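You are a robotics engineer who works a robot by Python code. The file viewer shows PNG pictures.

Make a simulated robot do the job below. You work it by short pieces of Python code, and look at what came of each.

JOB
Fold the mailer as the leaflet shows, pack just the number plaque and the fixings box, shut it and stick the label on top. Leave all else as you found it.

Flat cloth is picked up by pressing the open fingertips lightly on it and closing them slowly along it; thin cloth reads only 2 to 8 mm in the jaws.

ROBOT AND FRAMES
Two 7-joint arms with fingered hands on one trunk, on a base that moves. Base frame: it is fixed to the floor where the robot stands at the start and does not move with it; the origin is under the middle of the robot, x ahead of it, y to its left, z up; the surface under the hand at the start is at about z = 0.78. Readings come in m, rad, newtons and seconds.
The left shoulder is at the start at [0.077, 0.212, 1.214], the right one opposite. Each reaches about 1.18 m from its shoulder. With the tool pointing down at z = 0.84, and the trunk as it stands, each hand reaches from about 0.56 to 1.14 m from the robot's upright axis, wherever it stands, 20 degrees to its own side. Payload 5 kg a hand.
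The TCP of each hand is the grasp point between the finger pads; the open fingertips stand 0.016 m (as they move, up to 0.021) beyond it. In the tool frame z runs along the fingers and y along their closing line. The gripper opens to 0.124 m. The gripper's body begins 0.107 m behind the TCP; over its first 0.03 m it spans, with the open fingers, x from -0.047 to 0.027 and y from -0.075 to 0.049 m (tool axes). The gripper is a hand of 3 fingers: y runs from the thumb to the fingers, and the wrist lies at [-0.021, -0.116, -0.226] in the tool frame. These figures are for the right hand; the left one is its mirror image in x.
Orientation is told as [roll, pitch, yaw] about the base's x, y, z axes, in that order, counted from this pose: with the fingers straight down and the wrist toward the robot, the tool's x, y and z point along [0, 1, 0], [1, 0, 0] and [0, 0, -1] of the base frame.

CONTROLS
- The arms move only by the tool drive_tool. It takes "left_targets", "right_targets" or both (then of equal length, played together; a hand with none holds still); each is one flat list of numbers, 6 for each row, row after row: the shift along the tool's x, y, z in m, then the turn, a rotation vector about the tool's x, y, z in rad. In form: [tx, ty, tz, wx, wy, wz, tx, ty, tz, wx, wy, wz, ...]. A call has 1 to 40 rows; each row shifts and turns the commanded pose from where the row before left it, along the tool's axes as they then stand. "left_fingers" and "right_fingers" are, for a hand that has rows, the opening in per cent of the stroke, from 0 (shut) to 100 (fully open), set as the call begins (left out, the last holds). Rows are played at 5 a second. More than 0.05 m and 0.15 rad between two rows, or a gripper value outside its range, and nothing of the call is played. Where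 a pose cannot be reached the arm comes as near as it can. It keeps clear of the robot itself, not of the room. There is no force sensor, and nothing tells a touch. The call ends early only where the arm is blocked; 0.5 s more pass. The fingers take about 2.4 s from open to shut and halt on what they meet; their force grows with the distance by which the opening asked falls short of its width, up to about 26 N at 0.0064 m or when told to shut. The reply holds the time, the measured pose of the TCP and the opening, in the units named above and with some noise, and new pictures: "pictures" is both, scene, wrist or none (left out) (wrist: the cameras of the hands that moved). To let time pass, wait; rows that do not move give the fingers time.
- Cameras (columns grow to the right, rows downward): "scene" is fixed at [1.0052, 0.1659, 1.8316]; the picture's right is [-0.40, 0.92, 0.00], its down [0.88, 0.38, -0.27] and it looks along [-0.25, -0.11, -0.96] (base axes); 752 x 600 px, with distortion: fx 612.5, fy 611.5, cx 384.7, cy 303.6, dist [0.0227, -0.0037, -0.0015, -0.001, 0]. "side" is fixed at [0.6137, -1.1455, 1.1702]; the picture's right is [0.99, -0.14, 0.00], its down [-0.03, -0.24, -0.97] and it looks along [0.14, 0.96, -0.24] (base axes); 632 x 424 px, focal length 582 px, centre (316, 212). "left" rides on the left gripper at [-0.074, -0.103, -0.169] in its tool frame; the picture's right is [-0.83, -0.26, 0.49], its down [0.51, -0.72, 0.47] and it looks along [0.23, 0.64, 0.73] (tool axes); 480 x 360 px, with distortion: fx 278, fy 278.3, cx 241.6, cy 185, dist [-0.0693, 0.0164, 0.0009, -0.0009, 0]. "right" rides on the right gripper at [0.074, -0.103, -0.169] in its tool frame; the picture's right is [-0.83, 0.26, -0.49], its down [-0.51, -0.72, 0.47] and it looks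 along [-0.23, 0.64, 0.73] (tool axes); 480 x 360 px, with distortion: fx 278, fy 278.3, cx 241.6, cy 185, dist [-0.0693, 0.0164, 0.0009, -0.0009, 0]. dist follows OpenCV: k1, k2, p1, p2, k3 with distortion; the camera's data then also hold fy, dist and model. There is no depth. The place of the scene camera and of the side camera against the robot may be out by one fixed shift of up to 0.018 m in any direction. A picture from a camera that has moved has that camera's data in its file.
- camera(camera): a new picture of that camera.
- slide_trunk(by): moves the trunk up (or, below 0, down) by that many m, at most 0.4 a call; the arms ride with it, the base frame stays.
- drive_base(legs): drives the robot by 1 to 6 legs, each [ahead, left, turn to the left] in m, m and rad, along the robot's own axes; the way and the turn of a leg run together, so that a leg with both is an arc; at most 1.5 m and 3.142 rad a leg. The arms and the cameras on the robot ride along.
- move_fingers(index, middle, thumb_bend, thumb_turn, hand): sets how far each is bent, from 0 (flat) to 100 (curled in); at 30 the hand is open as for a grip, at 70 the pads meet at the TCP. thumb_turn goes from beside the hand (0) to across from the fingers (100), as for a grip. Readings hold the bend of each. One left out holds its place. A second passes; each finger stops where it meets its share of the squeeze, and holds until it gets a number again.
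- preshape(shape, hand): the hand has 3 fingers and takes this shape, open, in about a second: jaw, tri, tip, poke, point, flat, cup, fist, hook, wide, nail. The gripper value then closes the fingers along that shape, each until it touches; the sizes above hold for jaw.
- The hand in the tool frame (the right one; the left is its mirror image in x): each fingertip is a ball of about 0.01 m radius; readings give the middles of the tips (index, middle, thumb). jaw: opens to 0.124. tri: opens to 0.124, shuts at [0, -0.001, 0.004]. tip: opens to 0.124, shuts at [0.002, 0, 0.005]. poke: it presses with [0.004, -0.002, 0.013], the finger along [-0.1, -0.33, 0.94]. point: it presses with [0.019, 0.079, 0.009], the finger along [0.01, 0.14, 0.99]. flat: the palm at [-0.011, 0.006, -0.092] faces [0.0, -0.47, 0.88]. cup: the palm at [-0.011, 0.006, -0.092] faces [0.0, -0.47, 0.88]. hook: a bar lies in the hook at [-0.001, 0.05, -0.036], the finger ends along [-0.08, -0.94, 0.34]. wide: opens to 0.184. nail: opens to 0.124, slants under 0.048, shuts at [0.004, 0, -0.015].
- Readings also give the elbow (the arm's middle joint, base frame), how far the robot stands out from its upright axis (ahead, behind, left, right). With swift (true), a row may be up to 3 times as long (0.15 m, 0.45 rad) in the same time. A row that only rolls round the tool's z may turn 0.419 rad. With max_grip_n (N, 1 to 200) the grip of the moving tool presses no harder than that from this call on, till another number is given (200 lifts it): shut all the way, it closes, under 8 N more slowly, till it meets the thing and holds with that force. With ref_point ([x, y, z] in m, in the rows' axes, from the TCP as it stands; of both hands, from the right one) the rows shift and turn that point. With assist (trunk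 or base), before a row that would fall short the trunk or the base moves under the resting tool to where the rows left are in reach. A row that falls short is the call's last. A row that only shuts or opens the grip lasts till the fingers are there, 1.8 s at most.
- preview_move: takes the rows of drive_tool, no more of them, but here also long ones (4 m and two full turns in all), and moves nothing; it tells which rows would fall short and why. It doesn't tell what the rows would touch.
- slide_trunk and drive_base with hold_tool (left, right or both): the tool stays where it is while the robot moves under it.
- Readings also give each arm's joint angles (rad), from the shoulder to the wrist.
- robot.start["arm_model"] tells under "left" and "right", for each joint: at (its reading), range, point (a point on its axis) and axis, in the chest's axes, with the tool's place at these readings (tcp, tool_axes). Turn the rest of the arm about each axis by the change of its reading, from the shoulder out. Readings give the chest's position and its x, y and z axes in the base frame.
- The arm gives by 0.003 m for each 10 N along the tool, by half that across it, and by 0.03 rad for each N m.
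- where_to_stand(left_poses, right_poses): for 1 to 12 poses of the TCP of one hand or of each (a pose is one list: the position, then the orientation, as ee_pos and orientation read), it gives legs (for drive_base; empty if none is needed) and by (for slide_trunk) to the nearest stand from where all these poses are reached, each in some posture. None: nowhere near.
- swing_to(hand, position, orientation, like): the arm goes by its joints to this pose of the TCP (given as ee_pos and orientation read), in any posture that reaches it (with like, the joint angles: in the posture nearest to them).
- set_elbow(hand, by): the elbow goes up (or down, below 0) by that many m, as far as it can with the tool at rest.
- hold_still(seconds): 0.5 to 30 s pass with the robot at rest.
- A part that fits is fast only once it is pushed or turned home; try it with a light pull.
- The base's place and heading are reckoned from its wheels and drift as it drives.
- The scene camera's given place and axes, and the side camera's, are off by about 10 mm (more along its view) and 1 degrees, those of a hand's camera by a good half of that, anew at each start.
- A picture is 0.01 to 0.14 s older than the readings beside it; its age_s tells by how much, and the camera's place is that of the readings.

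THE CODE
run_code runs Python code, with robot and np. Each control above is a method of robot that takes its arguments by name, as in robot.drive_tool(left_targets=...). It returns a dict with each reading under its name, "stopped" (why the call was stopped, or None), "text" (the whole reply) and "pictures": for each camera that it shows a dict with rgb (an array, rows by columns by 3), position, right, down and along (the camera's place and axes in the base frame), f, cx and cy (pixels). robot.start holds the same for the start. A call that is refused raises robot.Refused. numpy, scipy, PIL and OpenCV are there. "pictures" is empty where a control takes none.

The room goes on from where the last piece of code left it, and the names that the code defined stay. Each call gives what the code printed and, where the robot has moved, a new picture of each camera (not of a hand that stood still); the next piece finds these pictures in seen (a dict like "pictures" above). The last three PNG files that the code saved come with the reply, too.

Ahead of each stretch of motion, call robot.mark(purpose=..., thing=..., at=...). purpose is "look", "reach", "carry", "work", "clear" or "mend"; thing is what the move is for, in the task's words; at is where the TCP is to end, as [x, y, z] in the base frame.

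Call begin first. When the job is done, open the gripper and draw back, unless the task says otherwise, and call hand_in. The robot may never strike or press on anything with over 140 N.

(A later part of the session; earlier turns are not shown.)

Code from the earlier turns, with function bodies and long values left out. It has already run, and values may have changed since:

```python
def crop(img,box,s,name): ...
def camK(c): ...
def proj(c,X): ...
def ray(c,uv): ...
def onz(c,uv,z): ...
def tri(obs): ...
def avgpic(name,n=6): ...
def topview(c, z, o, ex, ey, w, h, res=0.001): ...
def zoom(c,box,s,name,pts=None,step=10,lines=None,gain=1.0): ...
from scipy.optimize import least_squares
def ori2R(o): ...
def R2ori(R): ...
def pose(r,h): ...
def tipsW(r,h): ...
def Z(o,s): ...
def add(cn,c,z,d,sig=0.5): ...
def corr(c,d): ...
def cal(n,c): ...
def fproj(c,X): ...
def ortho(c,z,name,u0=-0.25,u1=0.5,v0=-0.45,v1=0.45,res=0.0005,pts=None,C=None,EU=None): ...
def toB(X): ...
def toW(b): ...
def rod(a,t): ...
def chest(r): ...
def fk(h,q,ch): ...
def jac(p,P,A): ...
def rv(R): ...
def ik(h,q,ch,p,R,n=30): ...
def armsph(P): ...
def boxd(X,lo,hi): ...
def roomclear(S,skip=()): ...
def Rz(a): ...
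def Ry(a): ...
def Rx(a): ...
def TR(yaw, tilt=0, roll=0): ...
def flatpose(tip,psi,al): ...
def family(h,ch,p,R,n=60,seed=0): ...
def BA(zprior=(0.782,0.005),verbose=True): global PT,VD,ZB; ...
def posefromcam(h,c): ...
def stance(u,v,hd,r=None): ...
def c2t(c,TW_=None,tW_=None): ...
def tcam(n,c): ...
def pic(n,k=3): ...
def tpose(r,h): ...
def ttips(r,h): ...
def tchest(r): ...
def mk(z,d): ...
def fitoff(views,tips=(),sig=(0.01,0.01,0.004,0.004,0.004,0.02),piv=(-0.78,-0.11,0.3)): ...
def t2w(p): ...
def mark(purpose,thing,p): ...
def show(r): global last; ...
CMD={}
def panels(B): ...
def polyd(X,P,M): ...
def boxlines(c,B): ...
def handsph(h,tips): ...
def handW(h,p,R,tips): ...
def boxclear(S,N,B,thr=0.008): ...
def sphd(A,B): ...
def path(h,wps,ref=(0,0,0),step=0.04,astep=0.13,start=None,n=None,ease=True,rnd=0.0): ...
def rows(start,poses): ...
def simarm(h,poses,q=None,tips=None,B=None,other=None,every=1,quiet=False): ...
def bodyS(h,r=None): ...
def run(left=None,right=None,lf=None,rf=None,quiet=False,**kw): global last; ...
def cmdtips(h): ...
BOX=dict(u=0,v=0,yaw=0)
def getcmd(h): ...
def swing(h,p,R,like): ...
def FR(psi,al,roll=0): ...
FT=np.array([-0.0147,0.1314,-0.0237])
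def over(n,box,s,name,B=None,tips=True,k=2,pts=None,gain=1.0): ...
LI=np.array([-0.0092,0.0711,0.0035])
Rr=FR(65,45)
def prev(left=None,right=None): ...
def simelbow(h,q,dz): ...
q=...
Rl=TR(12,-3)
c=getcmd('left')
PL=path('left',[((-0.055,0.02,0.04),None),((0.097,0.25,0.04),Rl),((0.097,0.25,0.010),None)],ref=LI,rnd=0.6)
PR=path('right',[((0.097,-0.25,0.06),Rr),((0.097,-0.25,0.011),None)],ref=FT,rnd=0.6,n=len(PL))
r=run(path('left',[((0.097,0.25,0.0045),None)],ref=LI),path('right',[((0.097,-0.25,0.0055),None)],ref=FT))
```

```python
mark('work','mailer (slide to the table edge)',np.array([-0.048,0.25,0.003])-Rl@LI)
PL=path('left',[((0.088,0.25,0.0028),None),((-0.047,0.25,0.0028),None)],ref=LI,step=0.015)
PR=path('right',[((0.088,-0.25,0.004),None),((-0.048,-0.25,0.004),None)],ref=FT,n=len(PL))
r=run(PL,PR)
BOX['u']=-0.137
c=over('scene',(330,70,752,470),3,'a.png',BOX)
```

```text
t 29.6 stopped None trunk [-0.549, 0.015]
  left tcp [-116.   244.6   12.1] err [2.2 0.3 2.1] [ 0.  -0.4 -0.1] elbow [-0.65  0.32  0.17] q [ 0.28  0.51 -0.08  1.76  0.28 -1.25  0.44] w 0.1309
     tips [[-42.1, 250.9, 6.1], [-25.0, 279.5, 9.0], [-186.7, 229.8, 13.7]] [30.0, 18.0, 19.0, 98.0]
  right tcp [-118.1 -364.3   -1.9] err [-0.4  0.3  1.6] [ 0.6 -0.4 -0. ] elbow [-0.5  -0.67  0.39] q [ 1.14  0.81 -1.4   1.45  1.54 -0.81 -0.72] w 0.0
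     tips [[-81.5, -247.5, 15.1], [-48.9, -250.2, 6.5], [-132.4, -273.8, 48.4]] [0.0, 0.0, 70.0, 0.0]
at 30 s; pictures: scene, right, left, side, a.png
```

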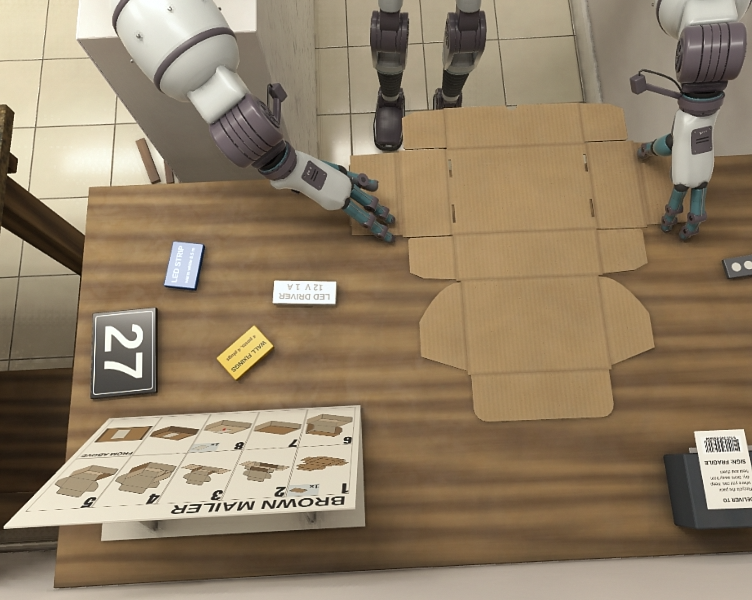

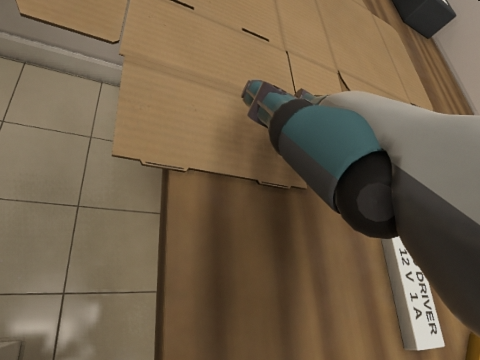

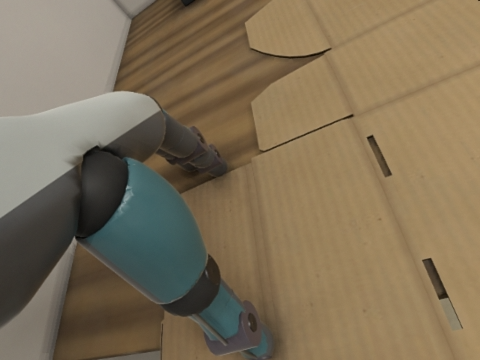

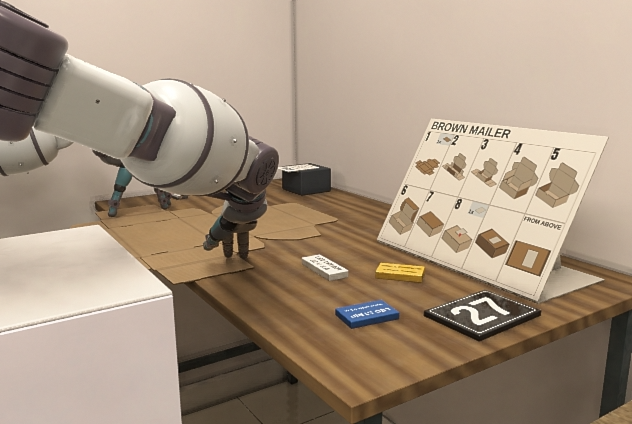

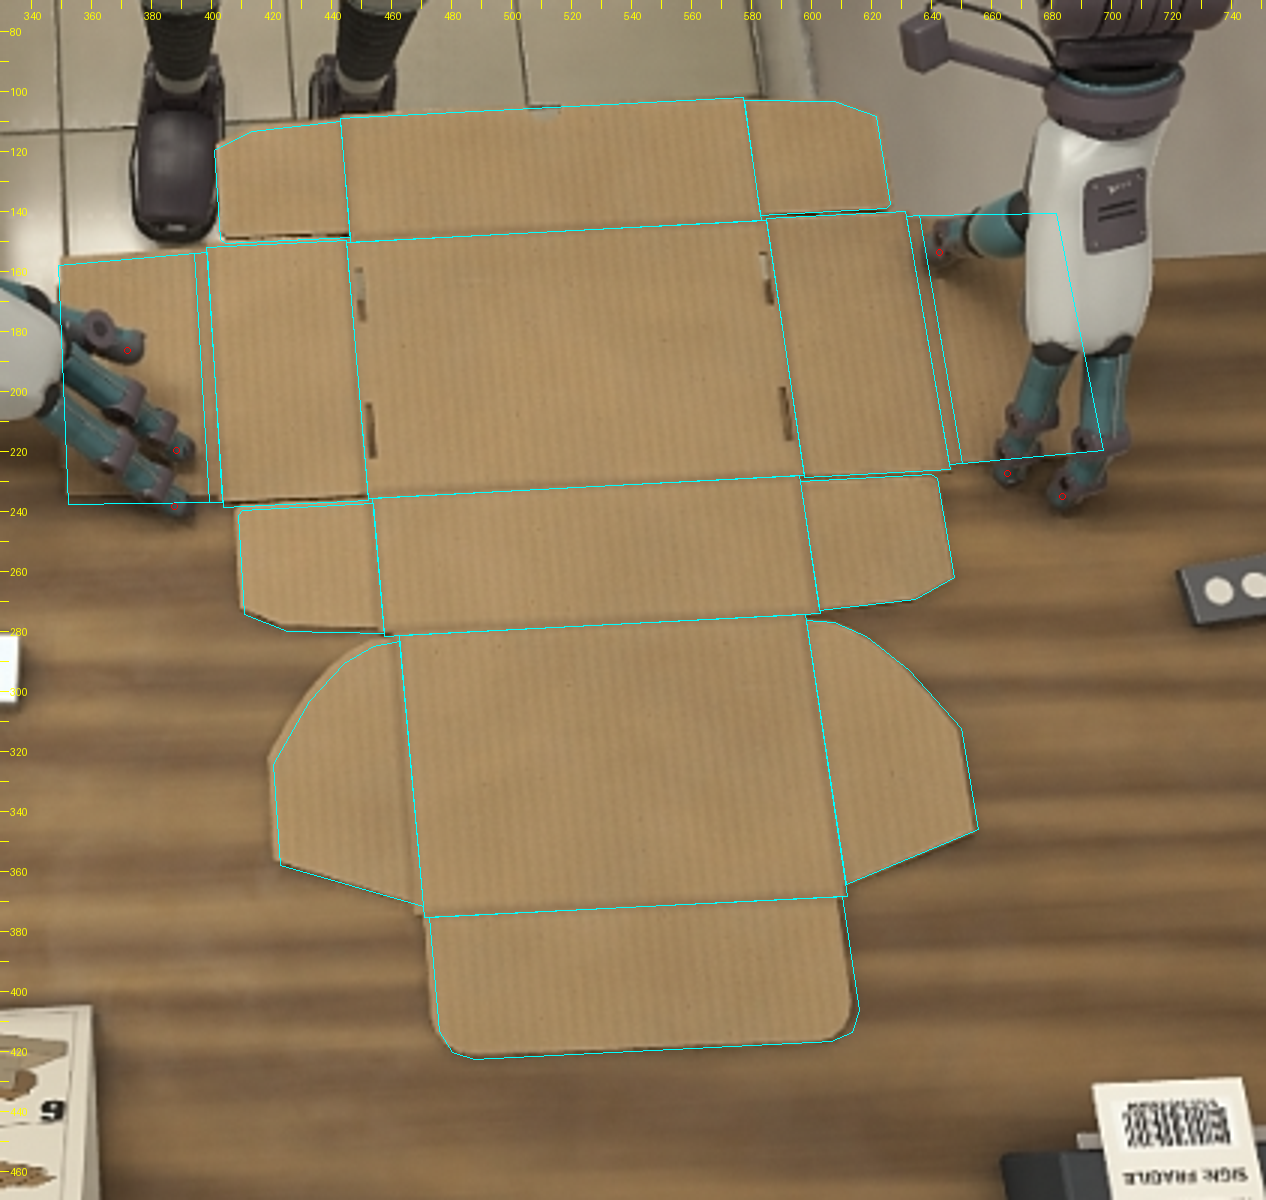

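```python
BOX.update(u=-0.138,yaw=-0.4,v=0.0)
def bw(p,B=None):
    B=BOX if B is None else B;return np.array([B['u'],B['v'],0])+Rz(B['yaw'])@np.array(p,float)
Rl=TR(0,0.8);Rr=FR(78,28)
pL=bw((-0.029,-0.005,0.0135))
PL=path('left',[(CMD['left'][0]+[0.004,-0.005,0.022],None),(pL+[0,0,0.026],Rl),(pL,None)],rnd=0.5,step=0.035)
PR=path('right',[((-0.04,-0.255,0.04),None),(bw((0.15,-0.245,0.075)),Rr)],ref=FT,rnd=0.5,n=len(PL))
simarm('left',PL,every=4,B=BOX,tips=[[-0.0083,0.0401,0.0047],[0.0152,0.0397,0.0044],[-0.0002,-0.041,0.0033]]);simarm('right',PR,every=4,B=BOX)
mark('reach','mailer base',pL)
if prev(PL,PR):
    r=run(PL,PR,lf=50)
    r=robot.move_fingers(hand='right',thumb_bend=15);show(r);print(r['right_fingertips'])
```

```text
0 e0 el[-0.65  0.32  0.17] lim0.72 arm 79 wallL hand 9 table {'iL': 'idxT 7'}
 4 e0 el[-0.65  0.28  0.15] lim0.60 arm 122 wallL hand 22 table {}
 8 e0 el[-0.66  0.22  0.13] lim0.56 arm 175 wallL hand 16 table {}
 9 e0 el[-0.66  0.22  0.13] lim0.58 arm 166 table hand 1 table {'base': 'idxT -1'}
 0 e0 el[-0.49 -0.66  0.39] lim1.07 arm 87 cab hand 3 table {'iR': 'midT 5'}
 4 e0 el[-0.49 -0.66  0.39] lim1.13 arm 108 cab hand 43 table {}
 8 e0 el[-0.46 -0.61  0.36] lim0.89 arm 106 cab hand 63 table {}
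 9 e0 el[-0.46 -0.61  0.36] lim0.87 arm 106 cab hand 66 table {}
['every row is in reach']
t 32.9 stopped None trunk [-0.549, 0.015]
  left tcp [-165.2   -8.7   17. ] err [ 1.8 -3.9  3.5] [-0.2  0.3 -0. ] elbow [-0.66  0.22  0.13] q [ 0.28  0.3  -0.37  1.93  0.01 -1.33  0.52] w 0.061
     tips [[-125.8, -16.3, 12.6], [-124.5, 7.9, 12.3], [-206.0, -8.5, 13.2]] [51.0, 50.0, 50.0, 100.0]
  right tcp [ -31.2 -363.8   28.6] err [-1.1  1.8 -0.3] [ 0.  -0.1 -0.1] elbow [-0.46 -0.61  0.35] q [ 1.11  0.64 -1.17  1.04  1.98 -1.04 -1.42] w 0.0
     tips [[-23.9, -251.1, 79.0], [9.6, -244.8, 75.3], [-69.1, -295.6, 98.2]] [0.0, 0.0, 70.0, 0.0]
t 35.0 stopped None trunk [-0.549, 0.015]
  left tcp [-165.3   -8.4   17.4] err [ 1.7 -3.6  3.9] [-0.2  0.2 -0.2] elbow [-0.66  0.22  0.13] q [ 0.28  0.3  -0.37  1.94  0.01 -1.33  0.52] w 0.0636
     tips [[-125.0, -16.2, 12.4], [-124.6, 8.0, 12.8], [-207.9, -8.6, 13.5]] [50.0, 50.0, 49.0, 100.0]
  right tcp [ -29.9 -364.8   28.2] err [ 0.2  0.7 -0.7] [ 0.1 -0.1 -0.1] elbow [-0.46 -0.61  0.36] q [ 1.11  0.64 -1.17  1.03  1.99 -1.04 -1.42] w 0.1852
     tips [[-22.6, -252.2, 78.8], [10.8, -245.9, 75.1], [-170.8, -381.7, 117.6]] [0.0, 0.0, 32.0, 1.0]
[[0.0163, 0.1188, -0.0302], [-0.0151, 0.1311, -0.0242], [0.134, -0.0295, -0.0964]]
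at 35 s; pictures: scene, right, left, side
```

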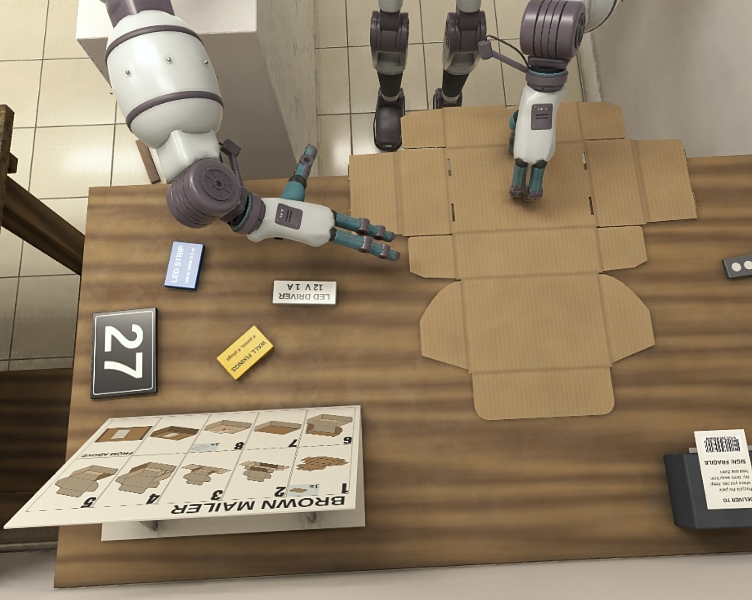

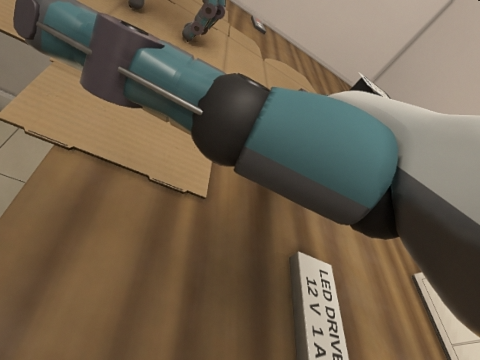

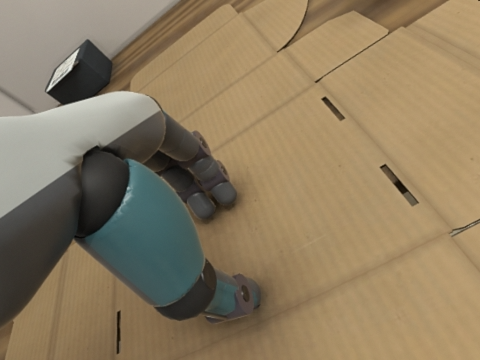

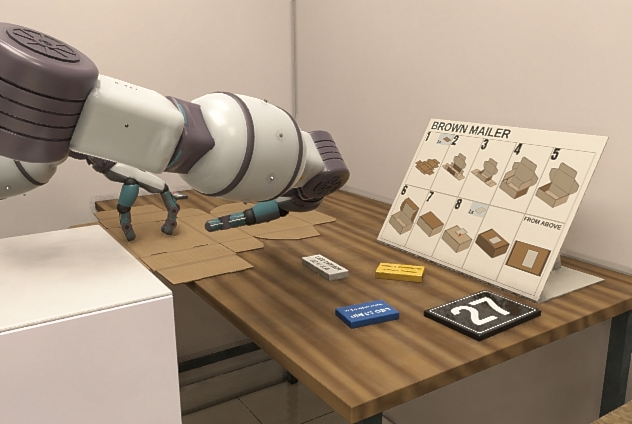

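```python
def rock(pose0,a,piv=np.array([-0.183,0,-0.002])):
    A=Ry(-a);return piv+A@(pose0[0]-piv),A@pose0[1]
HOLD0=(CMD['left'][0]+[0,-0.003,0.001],CMD['left'][1])
PL=[rock(HOLD0,a) for a in(1.5,4.5,7.5,10.5,13,14)]
PR=path('right',[(bw((0.147,-0.24,0.0085)),Rr)],ref=FT,n=6)
mark('work','mailer (tip the base to lift the back wall)',PL[-1][0])
r=run(PL,PR)
def tiltB(B,a):
    B=dict(B);d=B['u']+0.183;B['pitch']=-a;B['u']=-0.183+d*np.cos(np.radians(a));B['z']=d*np.sin(np.radians(a));return B
BT=tiltB(BOX,14)
c=over('side',(100,140,360,300),5,'a.png',BT)
c=over('left',(110,0,480,360),3,'b.png',BT)
```

```text
t 36.7 stopped None trunk [-0.549, 0.015]
  left tcp [-172.7   -8.3   18.9] err [-1.2 -0.6  1. ] [-0.2  0.4  0. ] elbow [-0.72  0.23  0.12] q [ 0.15  0.3  -0.38  2.   -0.19 -1.07  0.6 ] w 0.062
     tips [[-132.4, -15.9, 23.6], [-132.6, 7.7, 24.1], [-212.6, -7.8, 5.8]] [50.0, 50.0, 51.0, 100.0]
  right tcp [ -33.8 -361.1  -36.7] err [-0.7 -0.6  0.9] [ 0.1 -0.1 -0.1] elbow [-0.45 -0.58  0.33] q [ 1.06  0.56 -1.16  0.89  2.   -1.03 -1.55] w 0.2024
     tips [[-26.5, -248.5, 13.9], [7.0, -242.2, 10.2], [-178.1, -397.4, 57.8]] [0.0, 0.0, 19.0, 3.0]
at 37 s; pictures: scene, right, left, side, a.png, b.png
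```

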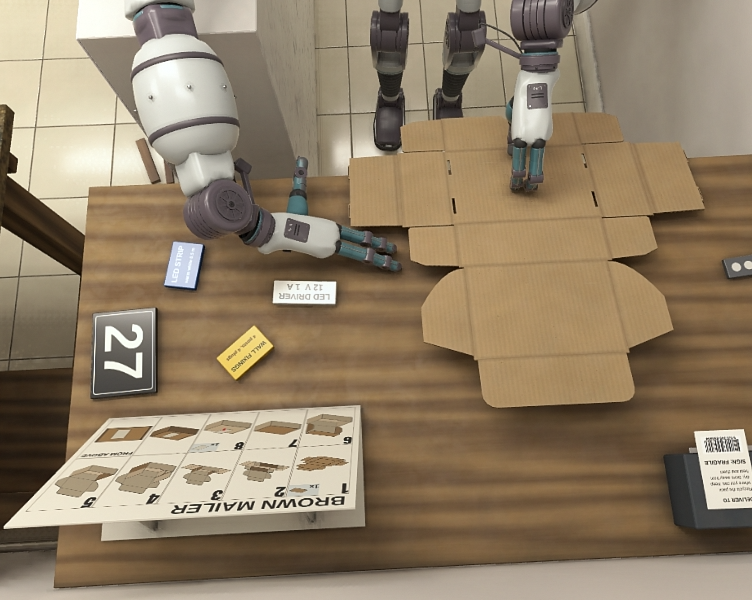

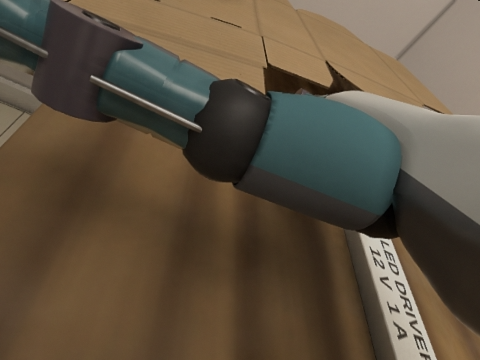

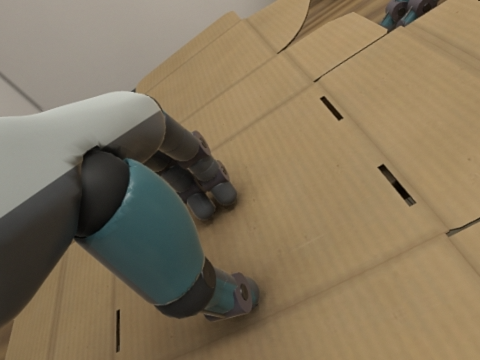

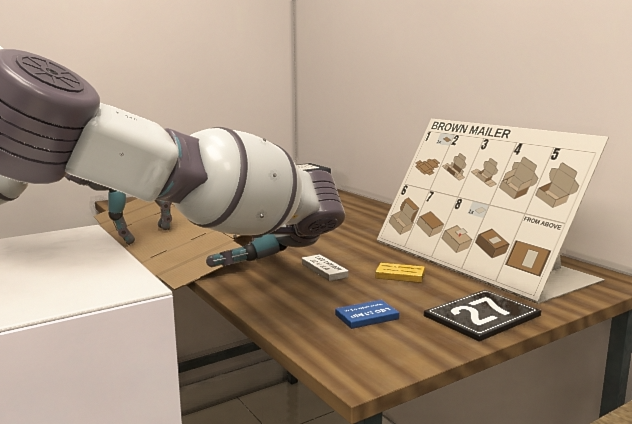

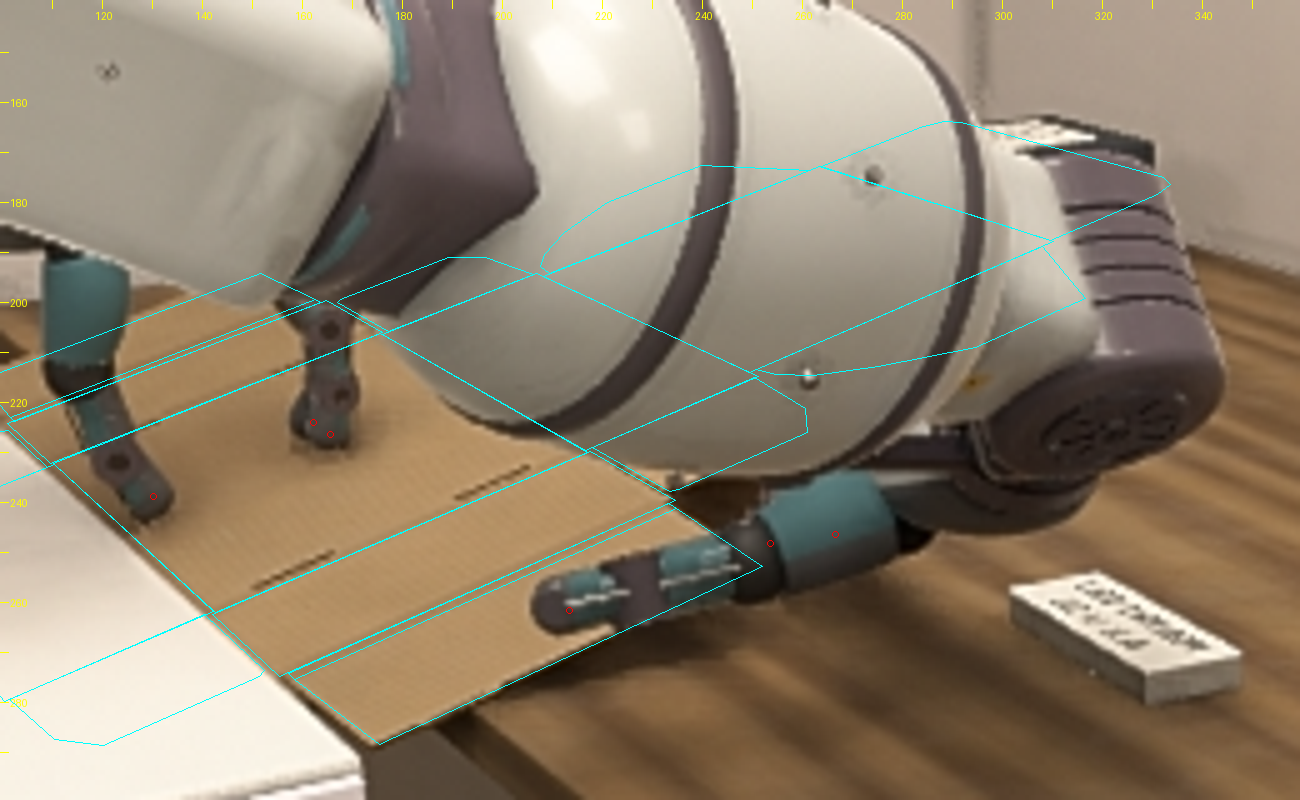

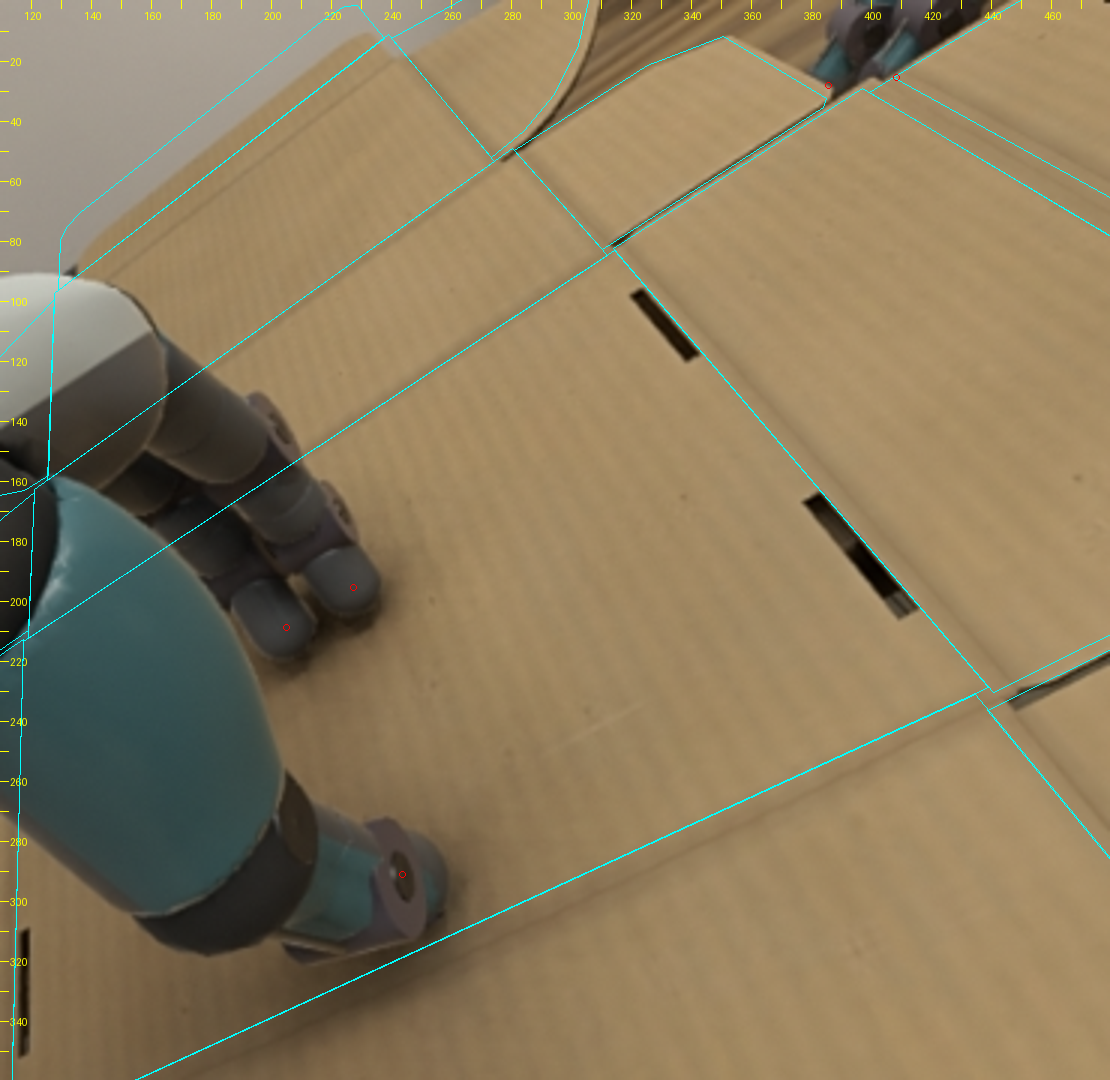

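```python
def visible(c,X,B,S=None):
    o=np.array(c['position']);ok=np.ones(len(X),bool);D=X-o;L=np.linalg.norm(D,axis=1);D=D/L[:,None]
    for P,M in panels(B).values():
        n=M[:3,2];t=((P[0]-o)@n)/(D@n+1e-12);m=(t>0)&(t<L-0.006)
        if m.any(): ok[np.where(m)[0][polyd(o+D[m]*t[m,None],P,M)<-0.0009]]=False
    if S is not None:
        S=S[np.linalg.norm(S[:,:3]-o,axis=1)>S[:,3]+0.012]
        V=S[:,:3]-o;t=D@V.T;d2=(V*V).sum(1)[None]-t*t;ok&=~((d2<(S[:,3]*1.15+0.003)[None]**2)&(t>0)&(t<L[:,None])).any(1)
    return ok
def edgepts(B,sp=0.006,names=None):
    X=[];T_=[]
    for k,(P,M) in panels(B).items():
        if k=='base' or k[0]=='t' and k!='tuck' or (names and k not in names):continue
        for a,b in zip(P,np.roll(P,-1,0)):
            L=np.linalg.norm(b-a);n=int(L/sp+1e-3)
            for t in (np.arange(n)+.5)/max(n,1): X.append(a+(b-a)*t);T_.append((b-a)/L)
    return np.array(X),np.array(T_)
from scipy.ndimage import map_coordinates,gaussian_filter
def fitbox(B,free,cams,ranges=(6,4,2.5),names=None,prior=None):
    B=dict(B);sc=np.array([0.001 if k in'uvz' else 1.0 for k in free]);S=np.r_[bodyS('left'),bodyS('right')];x00=np.array([B.get(k,0.) for k in free])/sc
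    G=[]
    for c in cams:
        a=gaussian_filter(c['rgb'].astype(float),(0.6,0.6,0));G.append((np.gradient(a,axis=1),np.gradient(a,axis=0)))
    for rg in ranges:
        X,T_=edgepts(B,names=names);M=[]
        for c,(gx,gy) in zip(cams,G):
            uv=fproj(c,X);t=fproj(c,X+T_*0.002)-uv;t/=np.linalg.norm(t,axis=1,keepdims=True)+1e-9;n=np.c_[-t[:,1],t[:,0]];H_,W_=gx.shape[:2]
            ok=visible(c,X,B,S)&(uv[:,0]>rg)&(uv[:,0]<W_-rg)&(uv[:,1]>rg)&(uv[:,1]<H_-rg)&((X-c['position'])@c['along']>0.03)
            s=np.arange(-rg,rg+.01,0.25);Q=uv[:,None]+n[:,None]*s[None,:,None]
            g=np.sqrt(sum((map_coordinates(gx[...,k],[Q[...,1],Q[...,0]],order=1)*n[:,:1]+map_coordinates(gy[...,k],[Q[...,1],Q[...,0]],order=1)*n[:,1:])**2 for k in range(3)))
            j=(g*(1-0.4*(s/rg)**2)).argmax(1);gm=g.max(1);ok&=(gm>7)&(j>0)&(j<len(s)-1)
            M.append((c,ok,n[ok],(uv+n*s[j][:,None])[ok]))
        def res(x):
            b=dict(B);b.update(zip(free,x*sc));X=edgepts(b,names=names)[0]
            return np.concatenate([((fproj(c,X[ok])-q)*n).sum(1) for c,ok,n,q in M]+[(x-x00)*0.05])
        s_=least_squares(res,np.array([B.get(k,0.) for k in free])/sc,loss='cauchy',f_scale=0.7,diff_step=None,max_nfev=12);B.update(zip(free,s_.x*sc))
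    print('fit',{k:round(B[k]/s,1) for k,s in zip(free,sc)},'n',[int(m[1].sum()) for m in M],'med',round(float(np.median(np.abs(s_.fun))),2));return B
Sx=pic('scene',2)
BT=fitbox(dict(BT,B=-2,lid=-1),['u','v','yaw','B','lid'],[Sx],ranges=(8,5,3,2))
BOX.update(u=-0.183+(BT['u']+0.183)/np.cos(np.radians(14)),v=BT['v'],yaw=BT['yaw']);print(BOX)
RI=np.array([0.0163,0.1188,-0.0302])
def backpt(th,r,v,off=0.0097): t=np.radians(th);return bw((0.0863+r*np.cos(t)+off*np.sin(t),v,-0.001+r*np.sin(t)-off*np.cos(t)))
PR1=path('right',[(bw((0.125,-0.2,0.0135)),None),(bw((0.135,-0.108,0.016)),None)],ref=RI,step=0.016)
ths=[38,44,50,56,62,68,75,82,89,96,102,107,110]
PR2=[(backpt(t,0.056+0.004*min(1,(t-38)/40),-0.108)-Rr@RI,Rr) for t in ths]
simarm('right',PR1,B=BT,other=bodyS('left'),every=3)
SL=np.r_[handW('left',*HOLD0,last['left_fingertips'])[0]]
simarm('right',PR2,B=[dict(BOX,B=t,eBR=30) for t in ths],other=SL,every=2)
for t in(105,115,120,125,130): print(t,boxclear(*handW('left',*HOLD0,last['left_fingertips']),dict(BOX,B=t),0.02))
```

```text
fit {'u': np.float64(-142.6), 'v': np.float64(-3.8), 'yaw': np.float64(-0.1), 'B': np.float64(-2.8), 'lid': np.float64(1.5)} n [1018] med 0.48
{'u': np.float64(-0.1413199266194443), 'v': np.float64(-0.0037876566961923966), 'yaw': np.float64(-0.06715746734682819)}
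 0 e0 el[-0.45 -0.57  0.33] lim0.85 arm 69 cab hand 1 table other 228 {}
 3 e0 el[-0.44 -0.55  0.33] lim0.86 arm 72 cab hand 2 table other 193 {'eBR': 'idx -2'}
 6 e0 el[-0.43 -0.53  0.32] lim0.86 arm 74 cab hand 3 table other 160 {'eBR': 'mid -11'}
 9 e0 el[-0.42 -0.51  0.32] lim0.82 arm 78 cab hand 4 table other 137 {'B': 'idx -2', 'eBR': 'mid -11'}
 0 e0 el[-0.42 -0.52  0.33] lim0.83 arm 83 cab hand 14 table other 125 {'B': 'idx -8', 'eBR': 'idx -11', 'lid': 'mid 7', 'wR': 'mid -2'}
 2 e0 el[-0.42 -0.53  0.33] lim0.86 arm 86 cab hand 25 table other 119 {'B': 'idx -9', 'eBR': 'idx -11', 'wR': 'mid -0'}
 4 e0 el[-0.43 -0.54  0.33] lim0.89 arm 88 cab hand 34 table other 113 {'B': 'idx -12', 'eBR': 'idx -12', 'wR': 'mid 4'}
 6 e0 el[-0.43 -0.56  0.34] lim0.92 arm 89 cab hand 42 table other 104 {'B': 'idx -10', 'eBR': 'idx -9', 'lid': 'idx 5', 'wR': 'idx 3'}
 8 e0 el[-0.44 -0.57  0.34] lim0.96 arm 88 cab hand 47 table other 96 {'B': 'idx -6', 'eBR': 'idx -6', 'lid': 'idx 5', 'wR': 'idx 0'}
10 e0 el[-0.45 -0.58  0.34] lim0.98 arm 82 cab hand 48 table other 88 {'B': 'idx -3', 'eBR': 'idx -3', 'lid': 'idx 6', 'wR': 'idx 1'}
12 e0 el[-0.46 -0.59  0.34] lim1.00 arm 78 cab hand 47 table other 84 {'B': 'idxT -1', 'eBR': 'idx -1', 'lid': 'idx 7', 'wR': 'idx 4'}
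105 {'base': 'idxT -0', 'F': 'thbT 11', 'B': 'mid 17', 'lid': 'mid 18'}
115 {'base': 'idxT -0', 'F': 'thbT 11', 'B': 'mid 3', 'lid': 'mid 1'}
120 {'base': 'idxT -0', 'F': 'thbT 11', 'B': 'mid -5', 'lid': 'mid -8', 'tuck': 'wrist 19'}
125 {'base': 'idxT -0', 'F': 'thbT 11', 'B': 'mid -12', 'lid': 'palm -16', 'tuck': 'wrist -9'}
130 {'base': 'idxT -0', 'F': 'thbT 11', 'B': 'mid -11', 'lid': 'palm -18', 'tuck': 'wrist -38'}
at 37 s; pictures: none, as the robot has not moved
```

```python
def Rback(t): s=np.clip((t-38)/45,0,1);return FR(78+8*s,28-9*s)
ths=[24,30,36,42,48,55,62,69,76,83,90,97,103,107]
PR2=[(backpt(t,0.05+0.01*min(1,(t-24)/55),-0.108)-Rback(t)@RI,Rback(t)) for t in ths]
PR2[0]=(PR2[0][0]+[0,0,0.004],PR2[0][1])
simarm('right',PR2,B=[dict(BOX,B=t,eBR=30) for t in ths],other=SL,every=4)
HOLD1=(HOLD0[0]+[0,0,-0.0015],HOLD0[1])
PL=[CMD['left']]*len(PR1)+[rock(HOLD1,a) for a in(12,9,6,3,1,0)]
mark('work','mailer back wall',PR2[-1][0])
if prev(PL,PR1+PR2): r=run(PL,PR1+PR2)
c=over('scene',(330,0,752,400),3,'a.png',dict(BOX,B=107,eBR=10))
```

```text
0 e0 el[-0.42 -0.51  0.32] lim0.82 arm 77 cab hand 3 table other 126 {'B': 'idx -9', 'eBR': 'mid -9', 'lid': 'mid -2', 'wR': 'mid -1'}
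 4 e0 el[-0.42 -0.52  0.32] lim0.83 arm 80 cab hand 22 table other 119 {'B': 'idx -10', 'eBR': 'idx -12', 'wR': 'mid 3'}
 8 e0 el[-0.42 -0.51  0.32] lim0.82 arm 74 cab hand 44 table other 104 {'B': 'idx -7', 'eBR': 'idx -7', 'wR': 'idx 7'}
12 e0 el[-0.44 -0.53  0.31] lim0.81 arm 60 cab hand 50 table other 88 {'B': 'idxT -1', 'eBR': 'idx -1'}
13 e0 el[-0.44 -0.54  0.31] lim0.82 arm 58 cab hand 50 table other 86 {'B': 'idxT -1', 'eBR': 'idx 0'}
['every row is in reach']
t 41.9 stopped None trunk [-0.549, 0.015]
  left tcp [-166.1   -9.2   16. ] err [ 1.  -1.4  3. ] [-0.2 -0.3 -0.2] elbow [-0.66  0.23  0.13] q [ 0.28  0.31 -0.38  1.94  0.01 -1.32  0.53] w 0.0448
     tips [[-134.7, -17.5, 12.7], [-132.8, 6.5, 13.2], [-184.6, -10.9, 16.1]] [56.0, 56.0, 60.0, 100.0]
  right tcp [ -53.6 -214.4   -5.3] err [0.7 0.9 2.7] [-0.1  0.1 -0.2] elbow [-0.44 -0.54  0.31] q [ 1.04  0.48 -1.14  1.01  2.05 -1.02 -1.54] w 0.2025
     tips [[-62.2, -111.9, 61.0], [-29.8, -99.6, 59.9], [-192.1, -283.4, 79.6]] [0.0, 0.0, 19.0, 3.0]
at 42 s; pictures: scene, right, left, side, a.png
```

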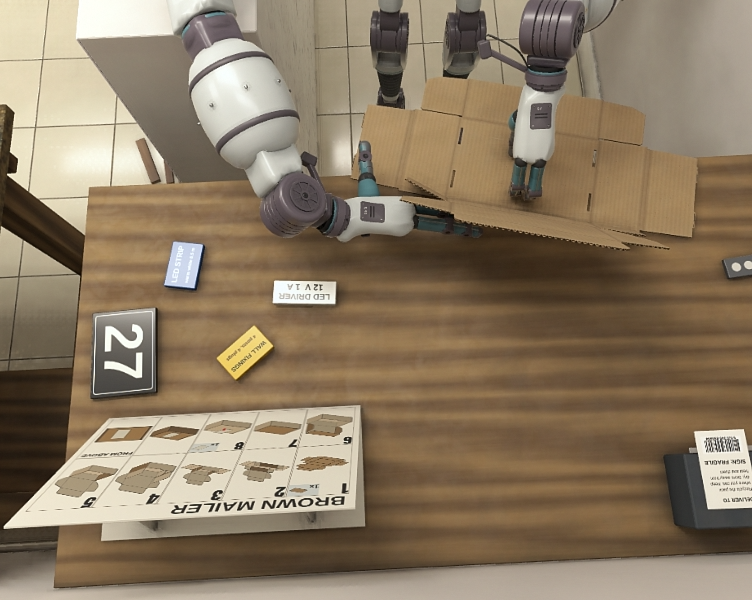

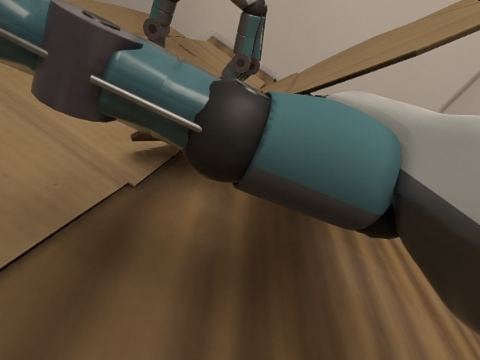

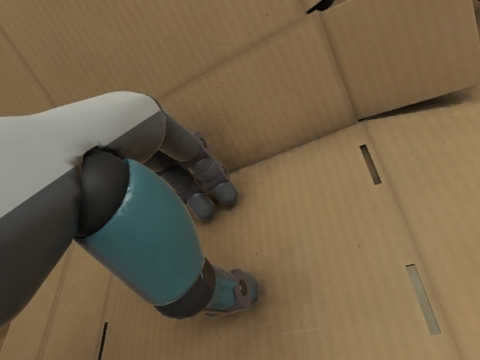

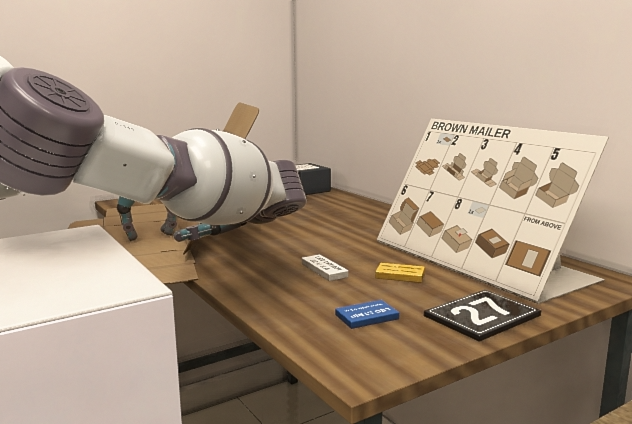

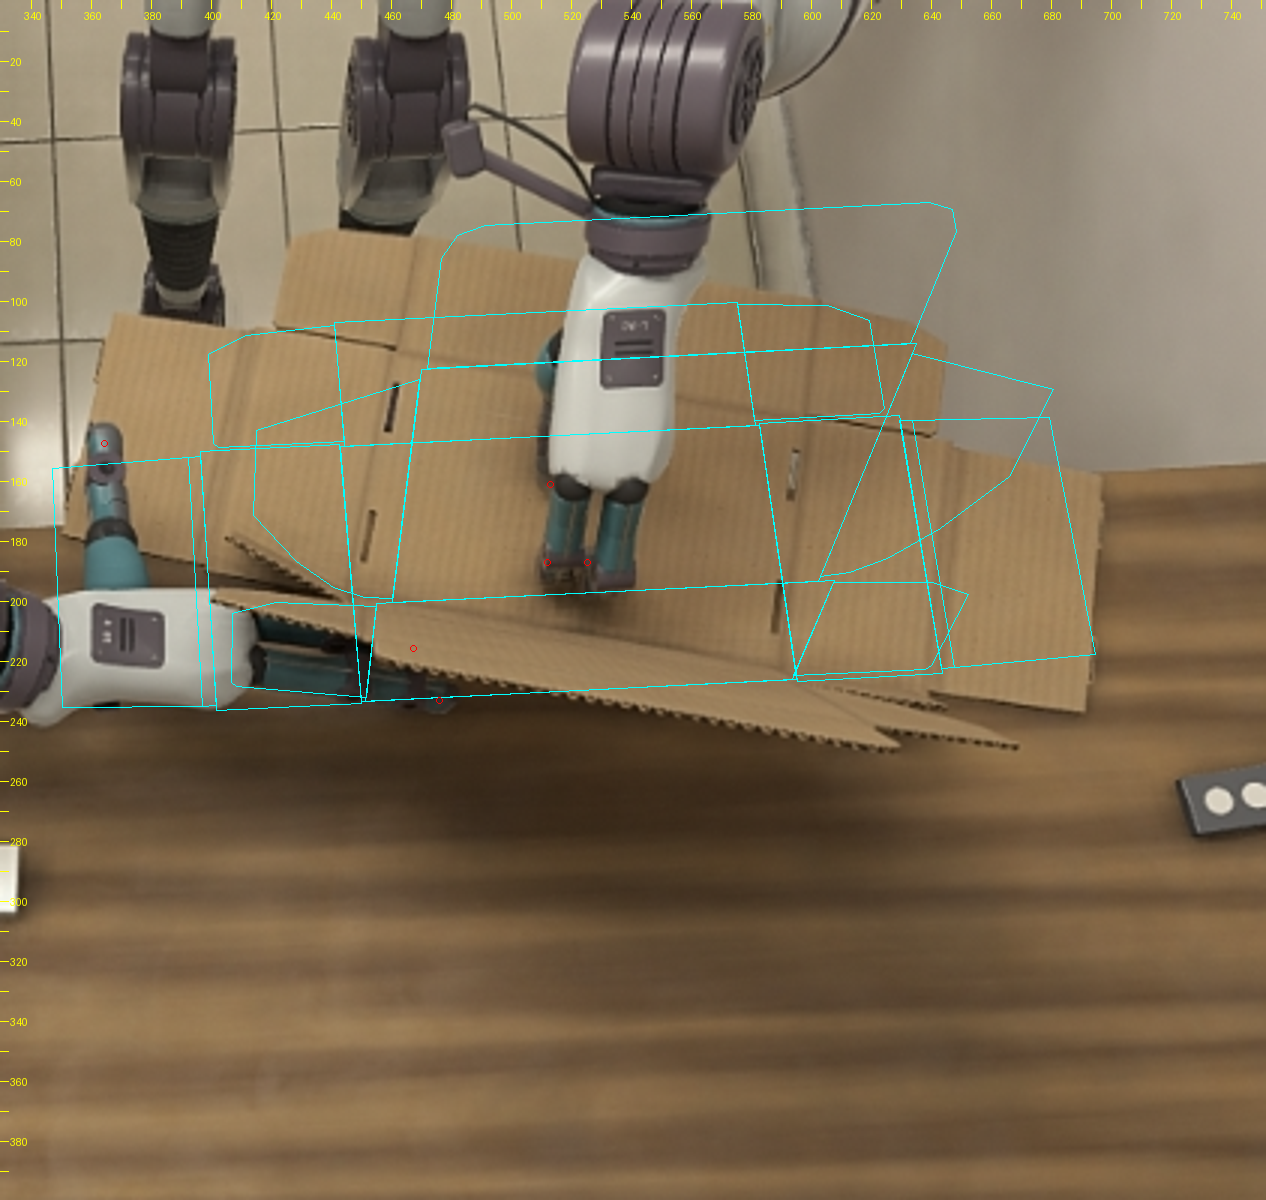

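```python
def fitpts(B,free,obs):
    # obs: (cam, panel, flat coords mm, uv)
    B=dict(B);sc=np.array([0.001 if k in'uvz' else 1.0 for k in free]);x0=np.array([B.get(k,0.) for k in free])/sc
    def res(x):
        b=dict(B);b.update(zip(free,x*sc));P=panels(b)
        return np.concatenate([fproj(c,P[k][1][:3,:3]@np.r_[np.array(q)/1000,0]+P[k][1][:3,3])[0]-uv for c,k,q,uv in obs]+[(x-x0)*0.02])
    s=least_squares(res,x0,loss='soft_l1');B.update(zip(free,map(float,s.x*sc)))
    print('fit',{k:round(float(B[k]/t),1) for k,t in zip(free,sc)},'res',np.round(np.linalg.norm(s.fun[:2*len(obs)].reshape(-1,2),axis=1),1));return B
z=Z((330,0),3)
ob=[(c,'iR',(-80.5,-314.3),z(114,314)),(c,'iR',(80.5,-314.3),z(62,534)),(c,'iL',(-80.5,314.3),z(1104,476)),(c,'iL',(80.5,314.3),z(1085,713)),(c,'base',(-88,-131),z(397,349)),(c,'base',(-88,131),z(804,421)),(c,'eFR',(-156,-212),z(293,237)),(c,'wL',(309,201),z(1019,747)),(c,'wR',(309,-201),z(211,598)),(c,'tuck',(420,112),z(900,748)),(c,'tuck',(420,-112),z(372,652))]
B1=fitpts(dict(BOX,B=80,yaw=-12),['u','v','yaw','B','roll','pitch','z'],ob)
Lx=pic('left',2);Dx=pic('side',2)
B1=fitbox(dict(B1,eBR=22),['u','v','yaw','B','lid','roll','pitch','z','eBR'],[c,Lx,Dx],ranges=(5,3,2))
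zoom(Lx,(0,0,480,360),2.5,'a.png',lines=boxlines(Lx,B1),pts=fproj(Lx,ttips(last,'left')))
zoom(Dx,(50,80,320,310),4,'b.png',lines=boxlines(Dx,B1),pts=fproj(Dx,ttips(last,'left')))
print(last['left_fingertips'])
```

```text
fit {'u': -176.5, 'v': 10.3, 'yaw': -14.4, 'B': 59.6, 'roll': 0.3, 'pitch': -1.0, 'z': 2.4} res [0.9 0.4 0.8 0.6 0.2 1.5 0.7 0.7 1.3 1.1 4.2]
fit {'u': np.float64(-176.8), 'v': np.float64(10.3), 'yaw': np.float64(-14.1), 'B': np.float64(63.6), 'lid': np.float64(-5.2), 'roll': np.float64(0.2), 'pitch': np.float64(-0.3), 'z': np.float64(2.0), 'eBR': np.float64(15.3)} n [841, 94, 289] med 0.52
[[-0.0083, 0.0313, 0.0039], [0.0158, 0.0332, 0.0034], [-0.0018, -0.0185, -0.0005]]
at 42 s; pictures: a.png, b.png
```

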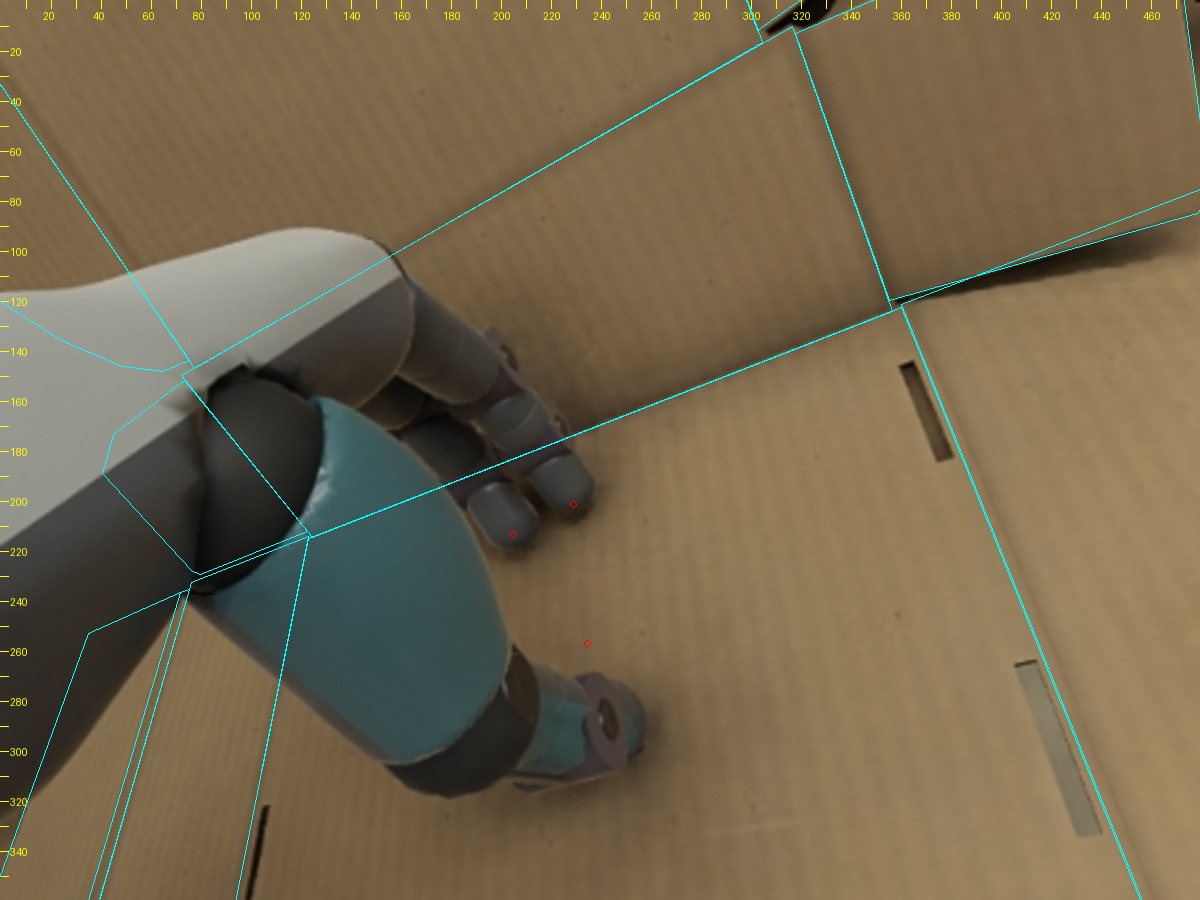

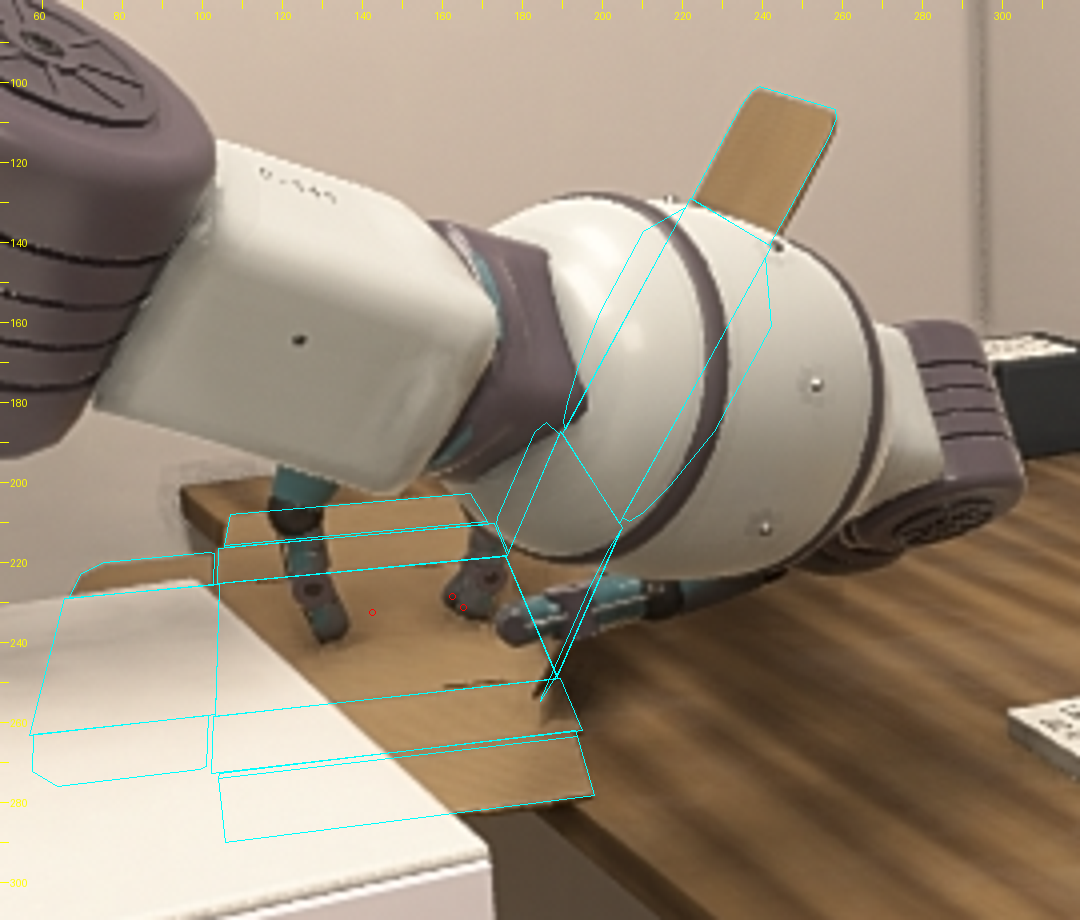

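```python
BOX=dict(u=B1['u'],v=B1['v'],yaw=B1['yaw'],B=63.)
Rr=FR(76,26)
PR=path('right',[((-0.061,-0.118,0.014),Rr)],ref=RI,step=0.01)
simarm('right',PR,every=10,B=dict(BOX,B=30,eBR=10))
mark('mend','mailer back wall (ease it back)',PR[-1][0])
r=run(right=PR)
Sx=pic('scene',2);Lx=pic('left',2);Dx=pic('side',2)
```

```text
0 e0 el[-0.44 -0.54  0.31] lim0.83 arm 56 cab hand 45 table {'B': 'midT 1', 'lid': 'midT -6', 'wR': 'mid 8'}
 5 e0 el[-0.46 -0.57  0.31] lim0.96 arm 43 cab hand 3 table {'B': 'idx -10', 'eBR': 'idx -9', 'lid': 'mid 2', 'wR': 'mid -10'}
t 44.0 stopped None trunk [-0.549, 0.015]
  left tcp [-167.1   -9.1   17.2] err [-0.  -1.3  4.2] [-0.1  0.2 -0.1] elbow [-0.66  0.22  0.13] q [ 0.28  0.3  -0.38  1.94  0.01 -1.33  0.52] w 0.0626
     tips [[-126.9, -17.8, 12.4], [-126.4, 6.6, 12.5], [-209.0, -9.0, 12.9]] [50.0, 50.0, 49.0, 100.0]
  right tcp [ -72.  -227.9  -40.4] err [-0.2  0.7 -0.2] [ 0.3  0.1 -0.3] elbow [-0.47 -0.57  0.31] q [ 1.02  0.56 -1.24  1.16  1.92 -0.79 -1.29] w 0.2025
     tips [[-59.7, -118.0, 14.0], [-26.9, -112.5, 11.0], [-217.7, -261.8, 53.2]] [0.0, 0.0, 19.0, 3.0]
at 44 s; pictures: scene, right, left, side
```

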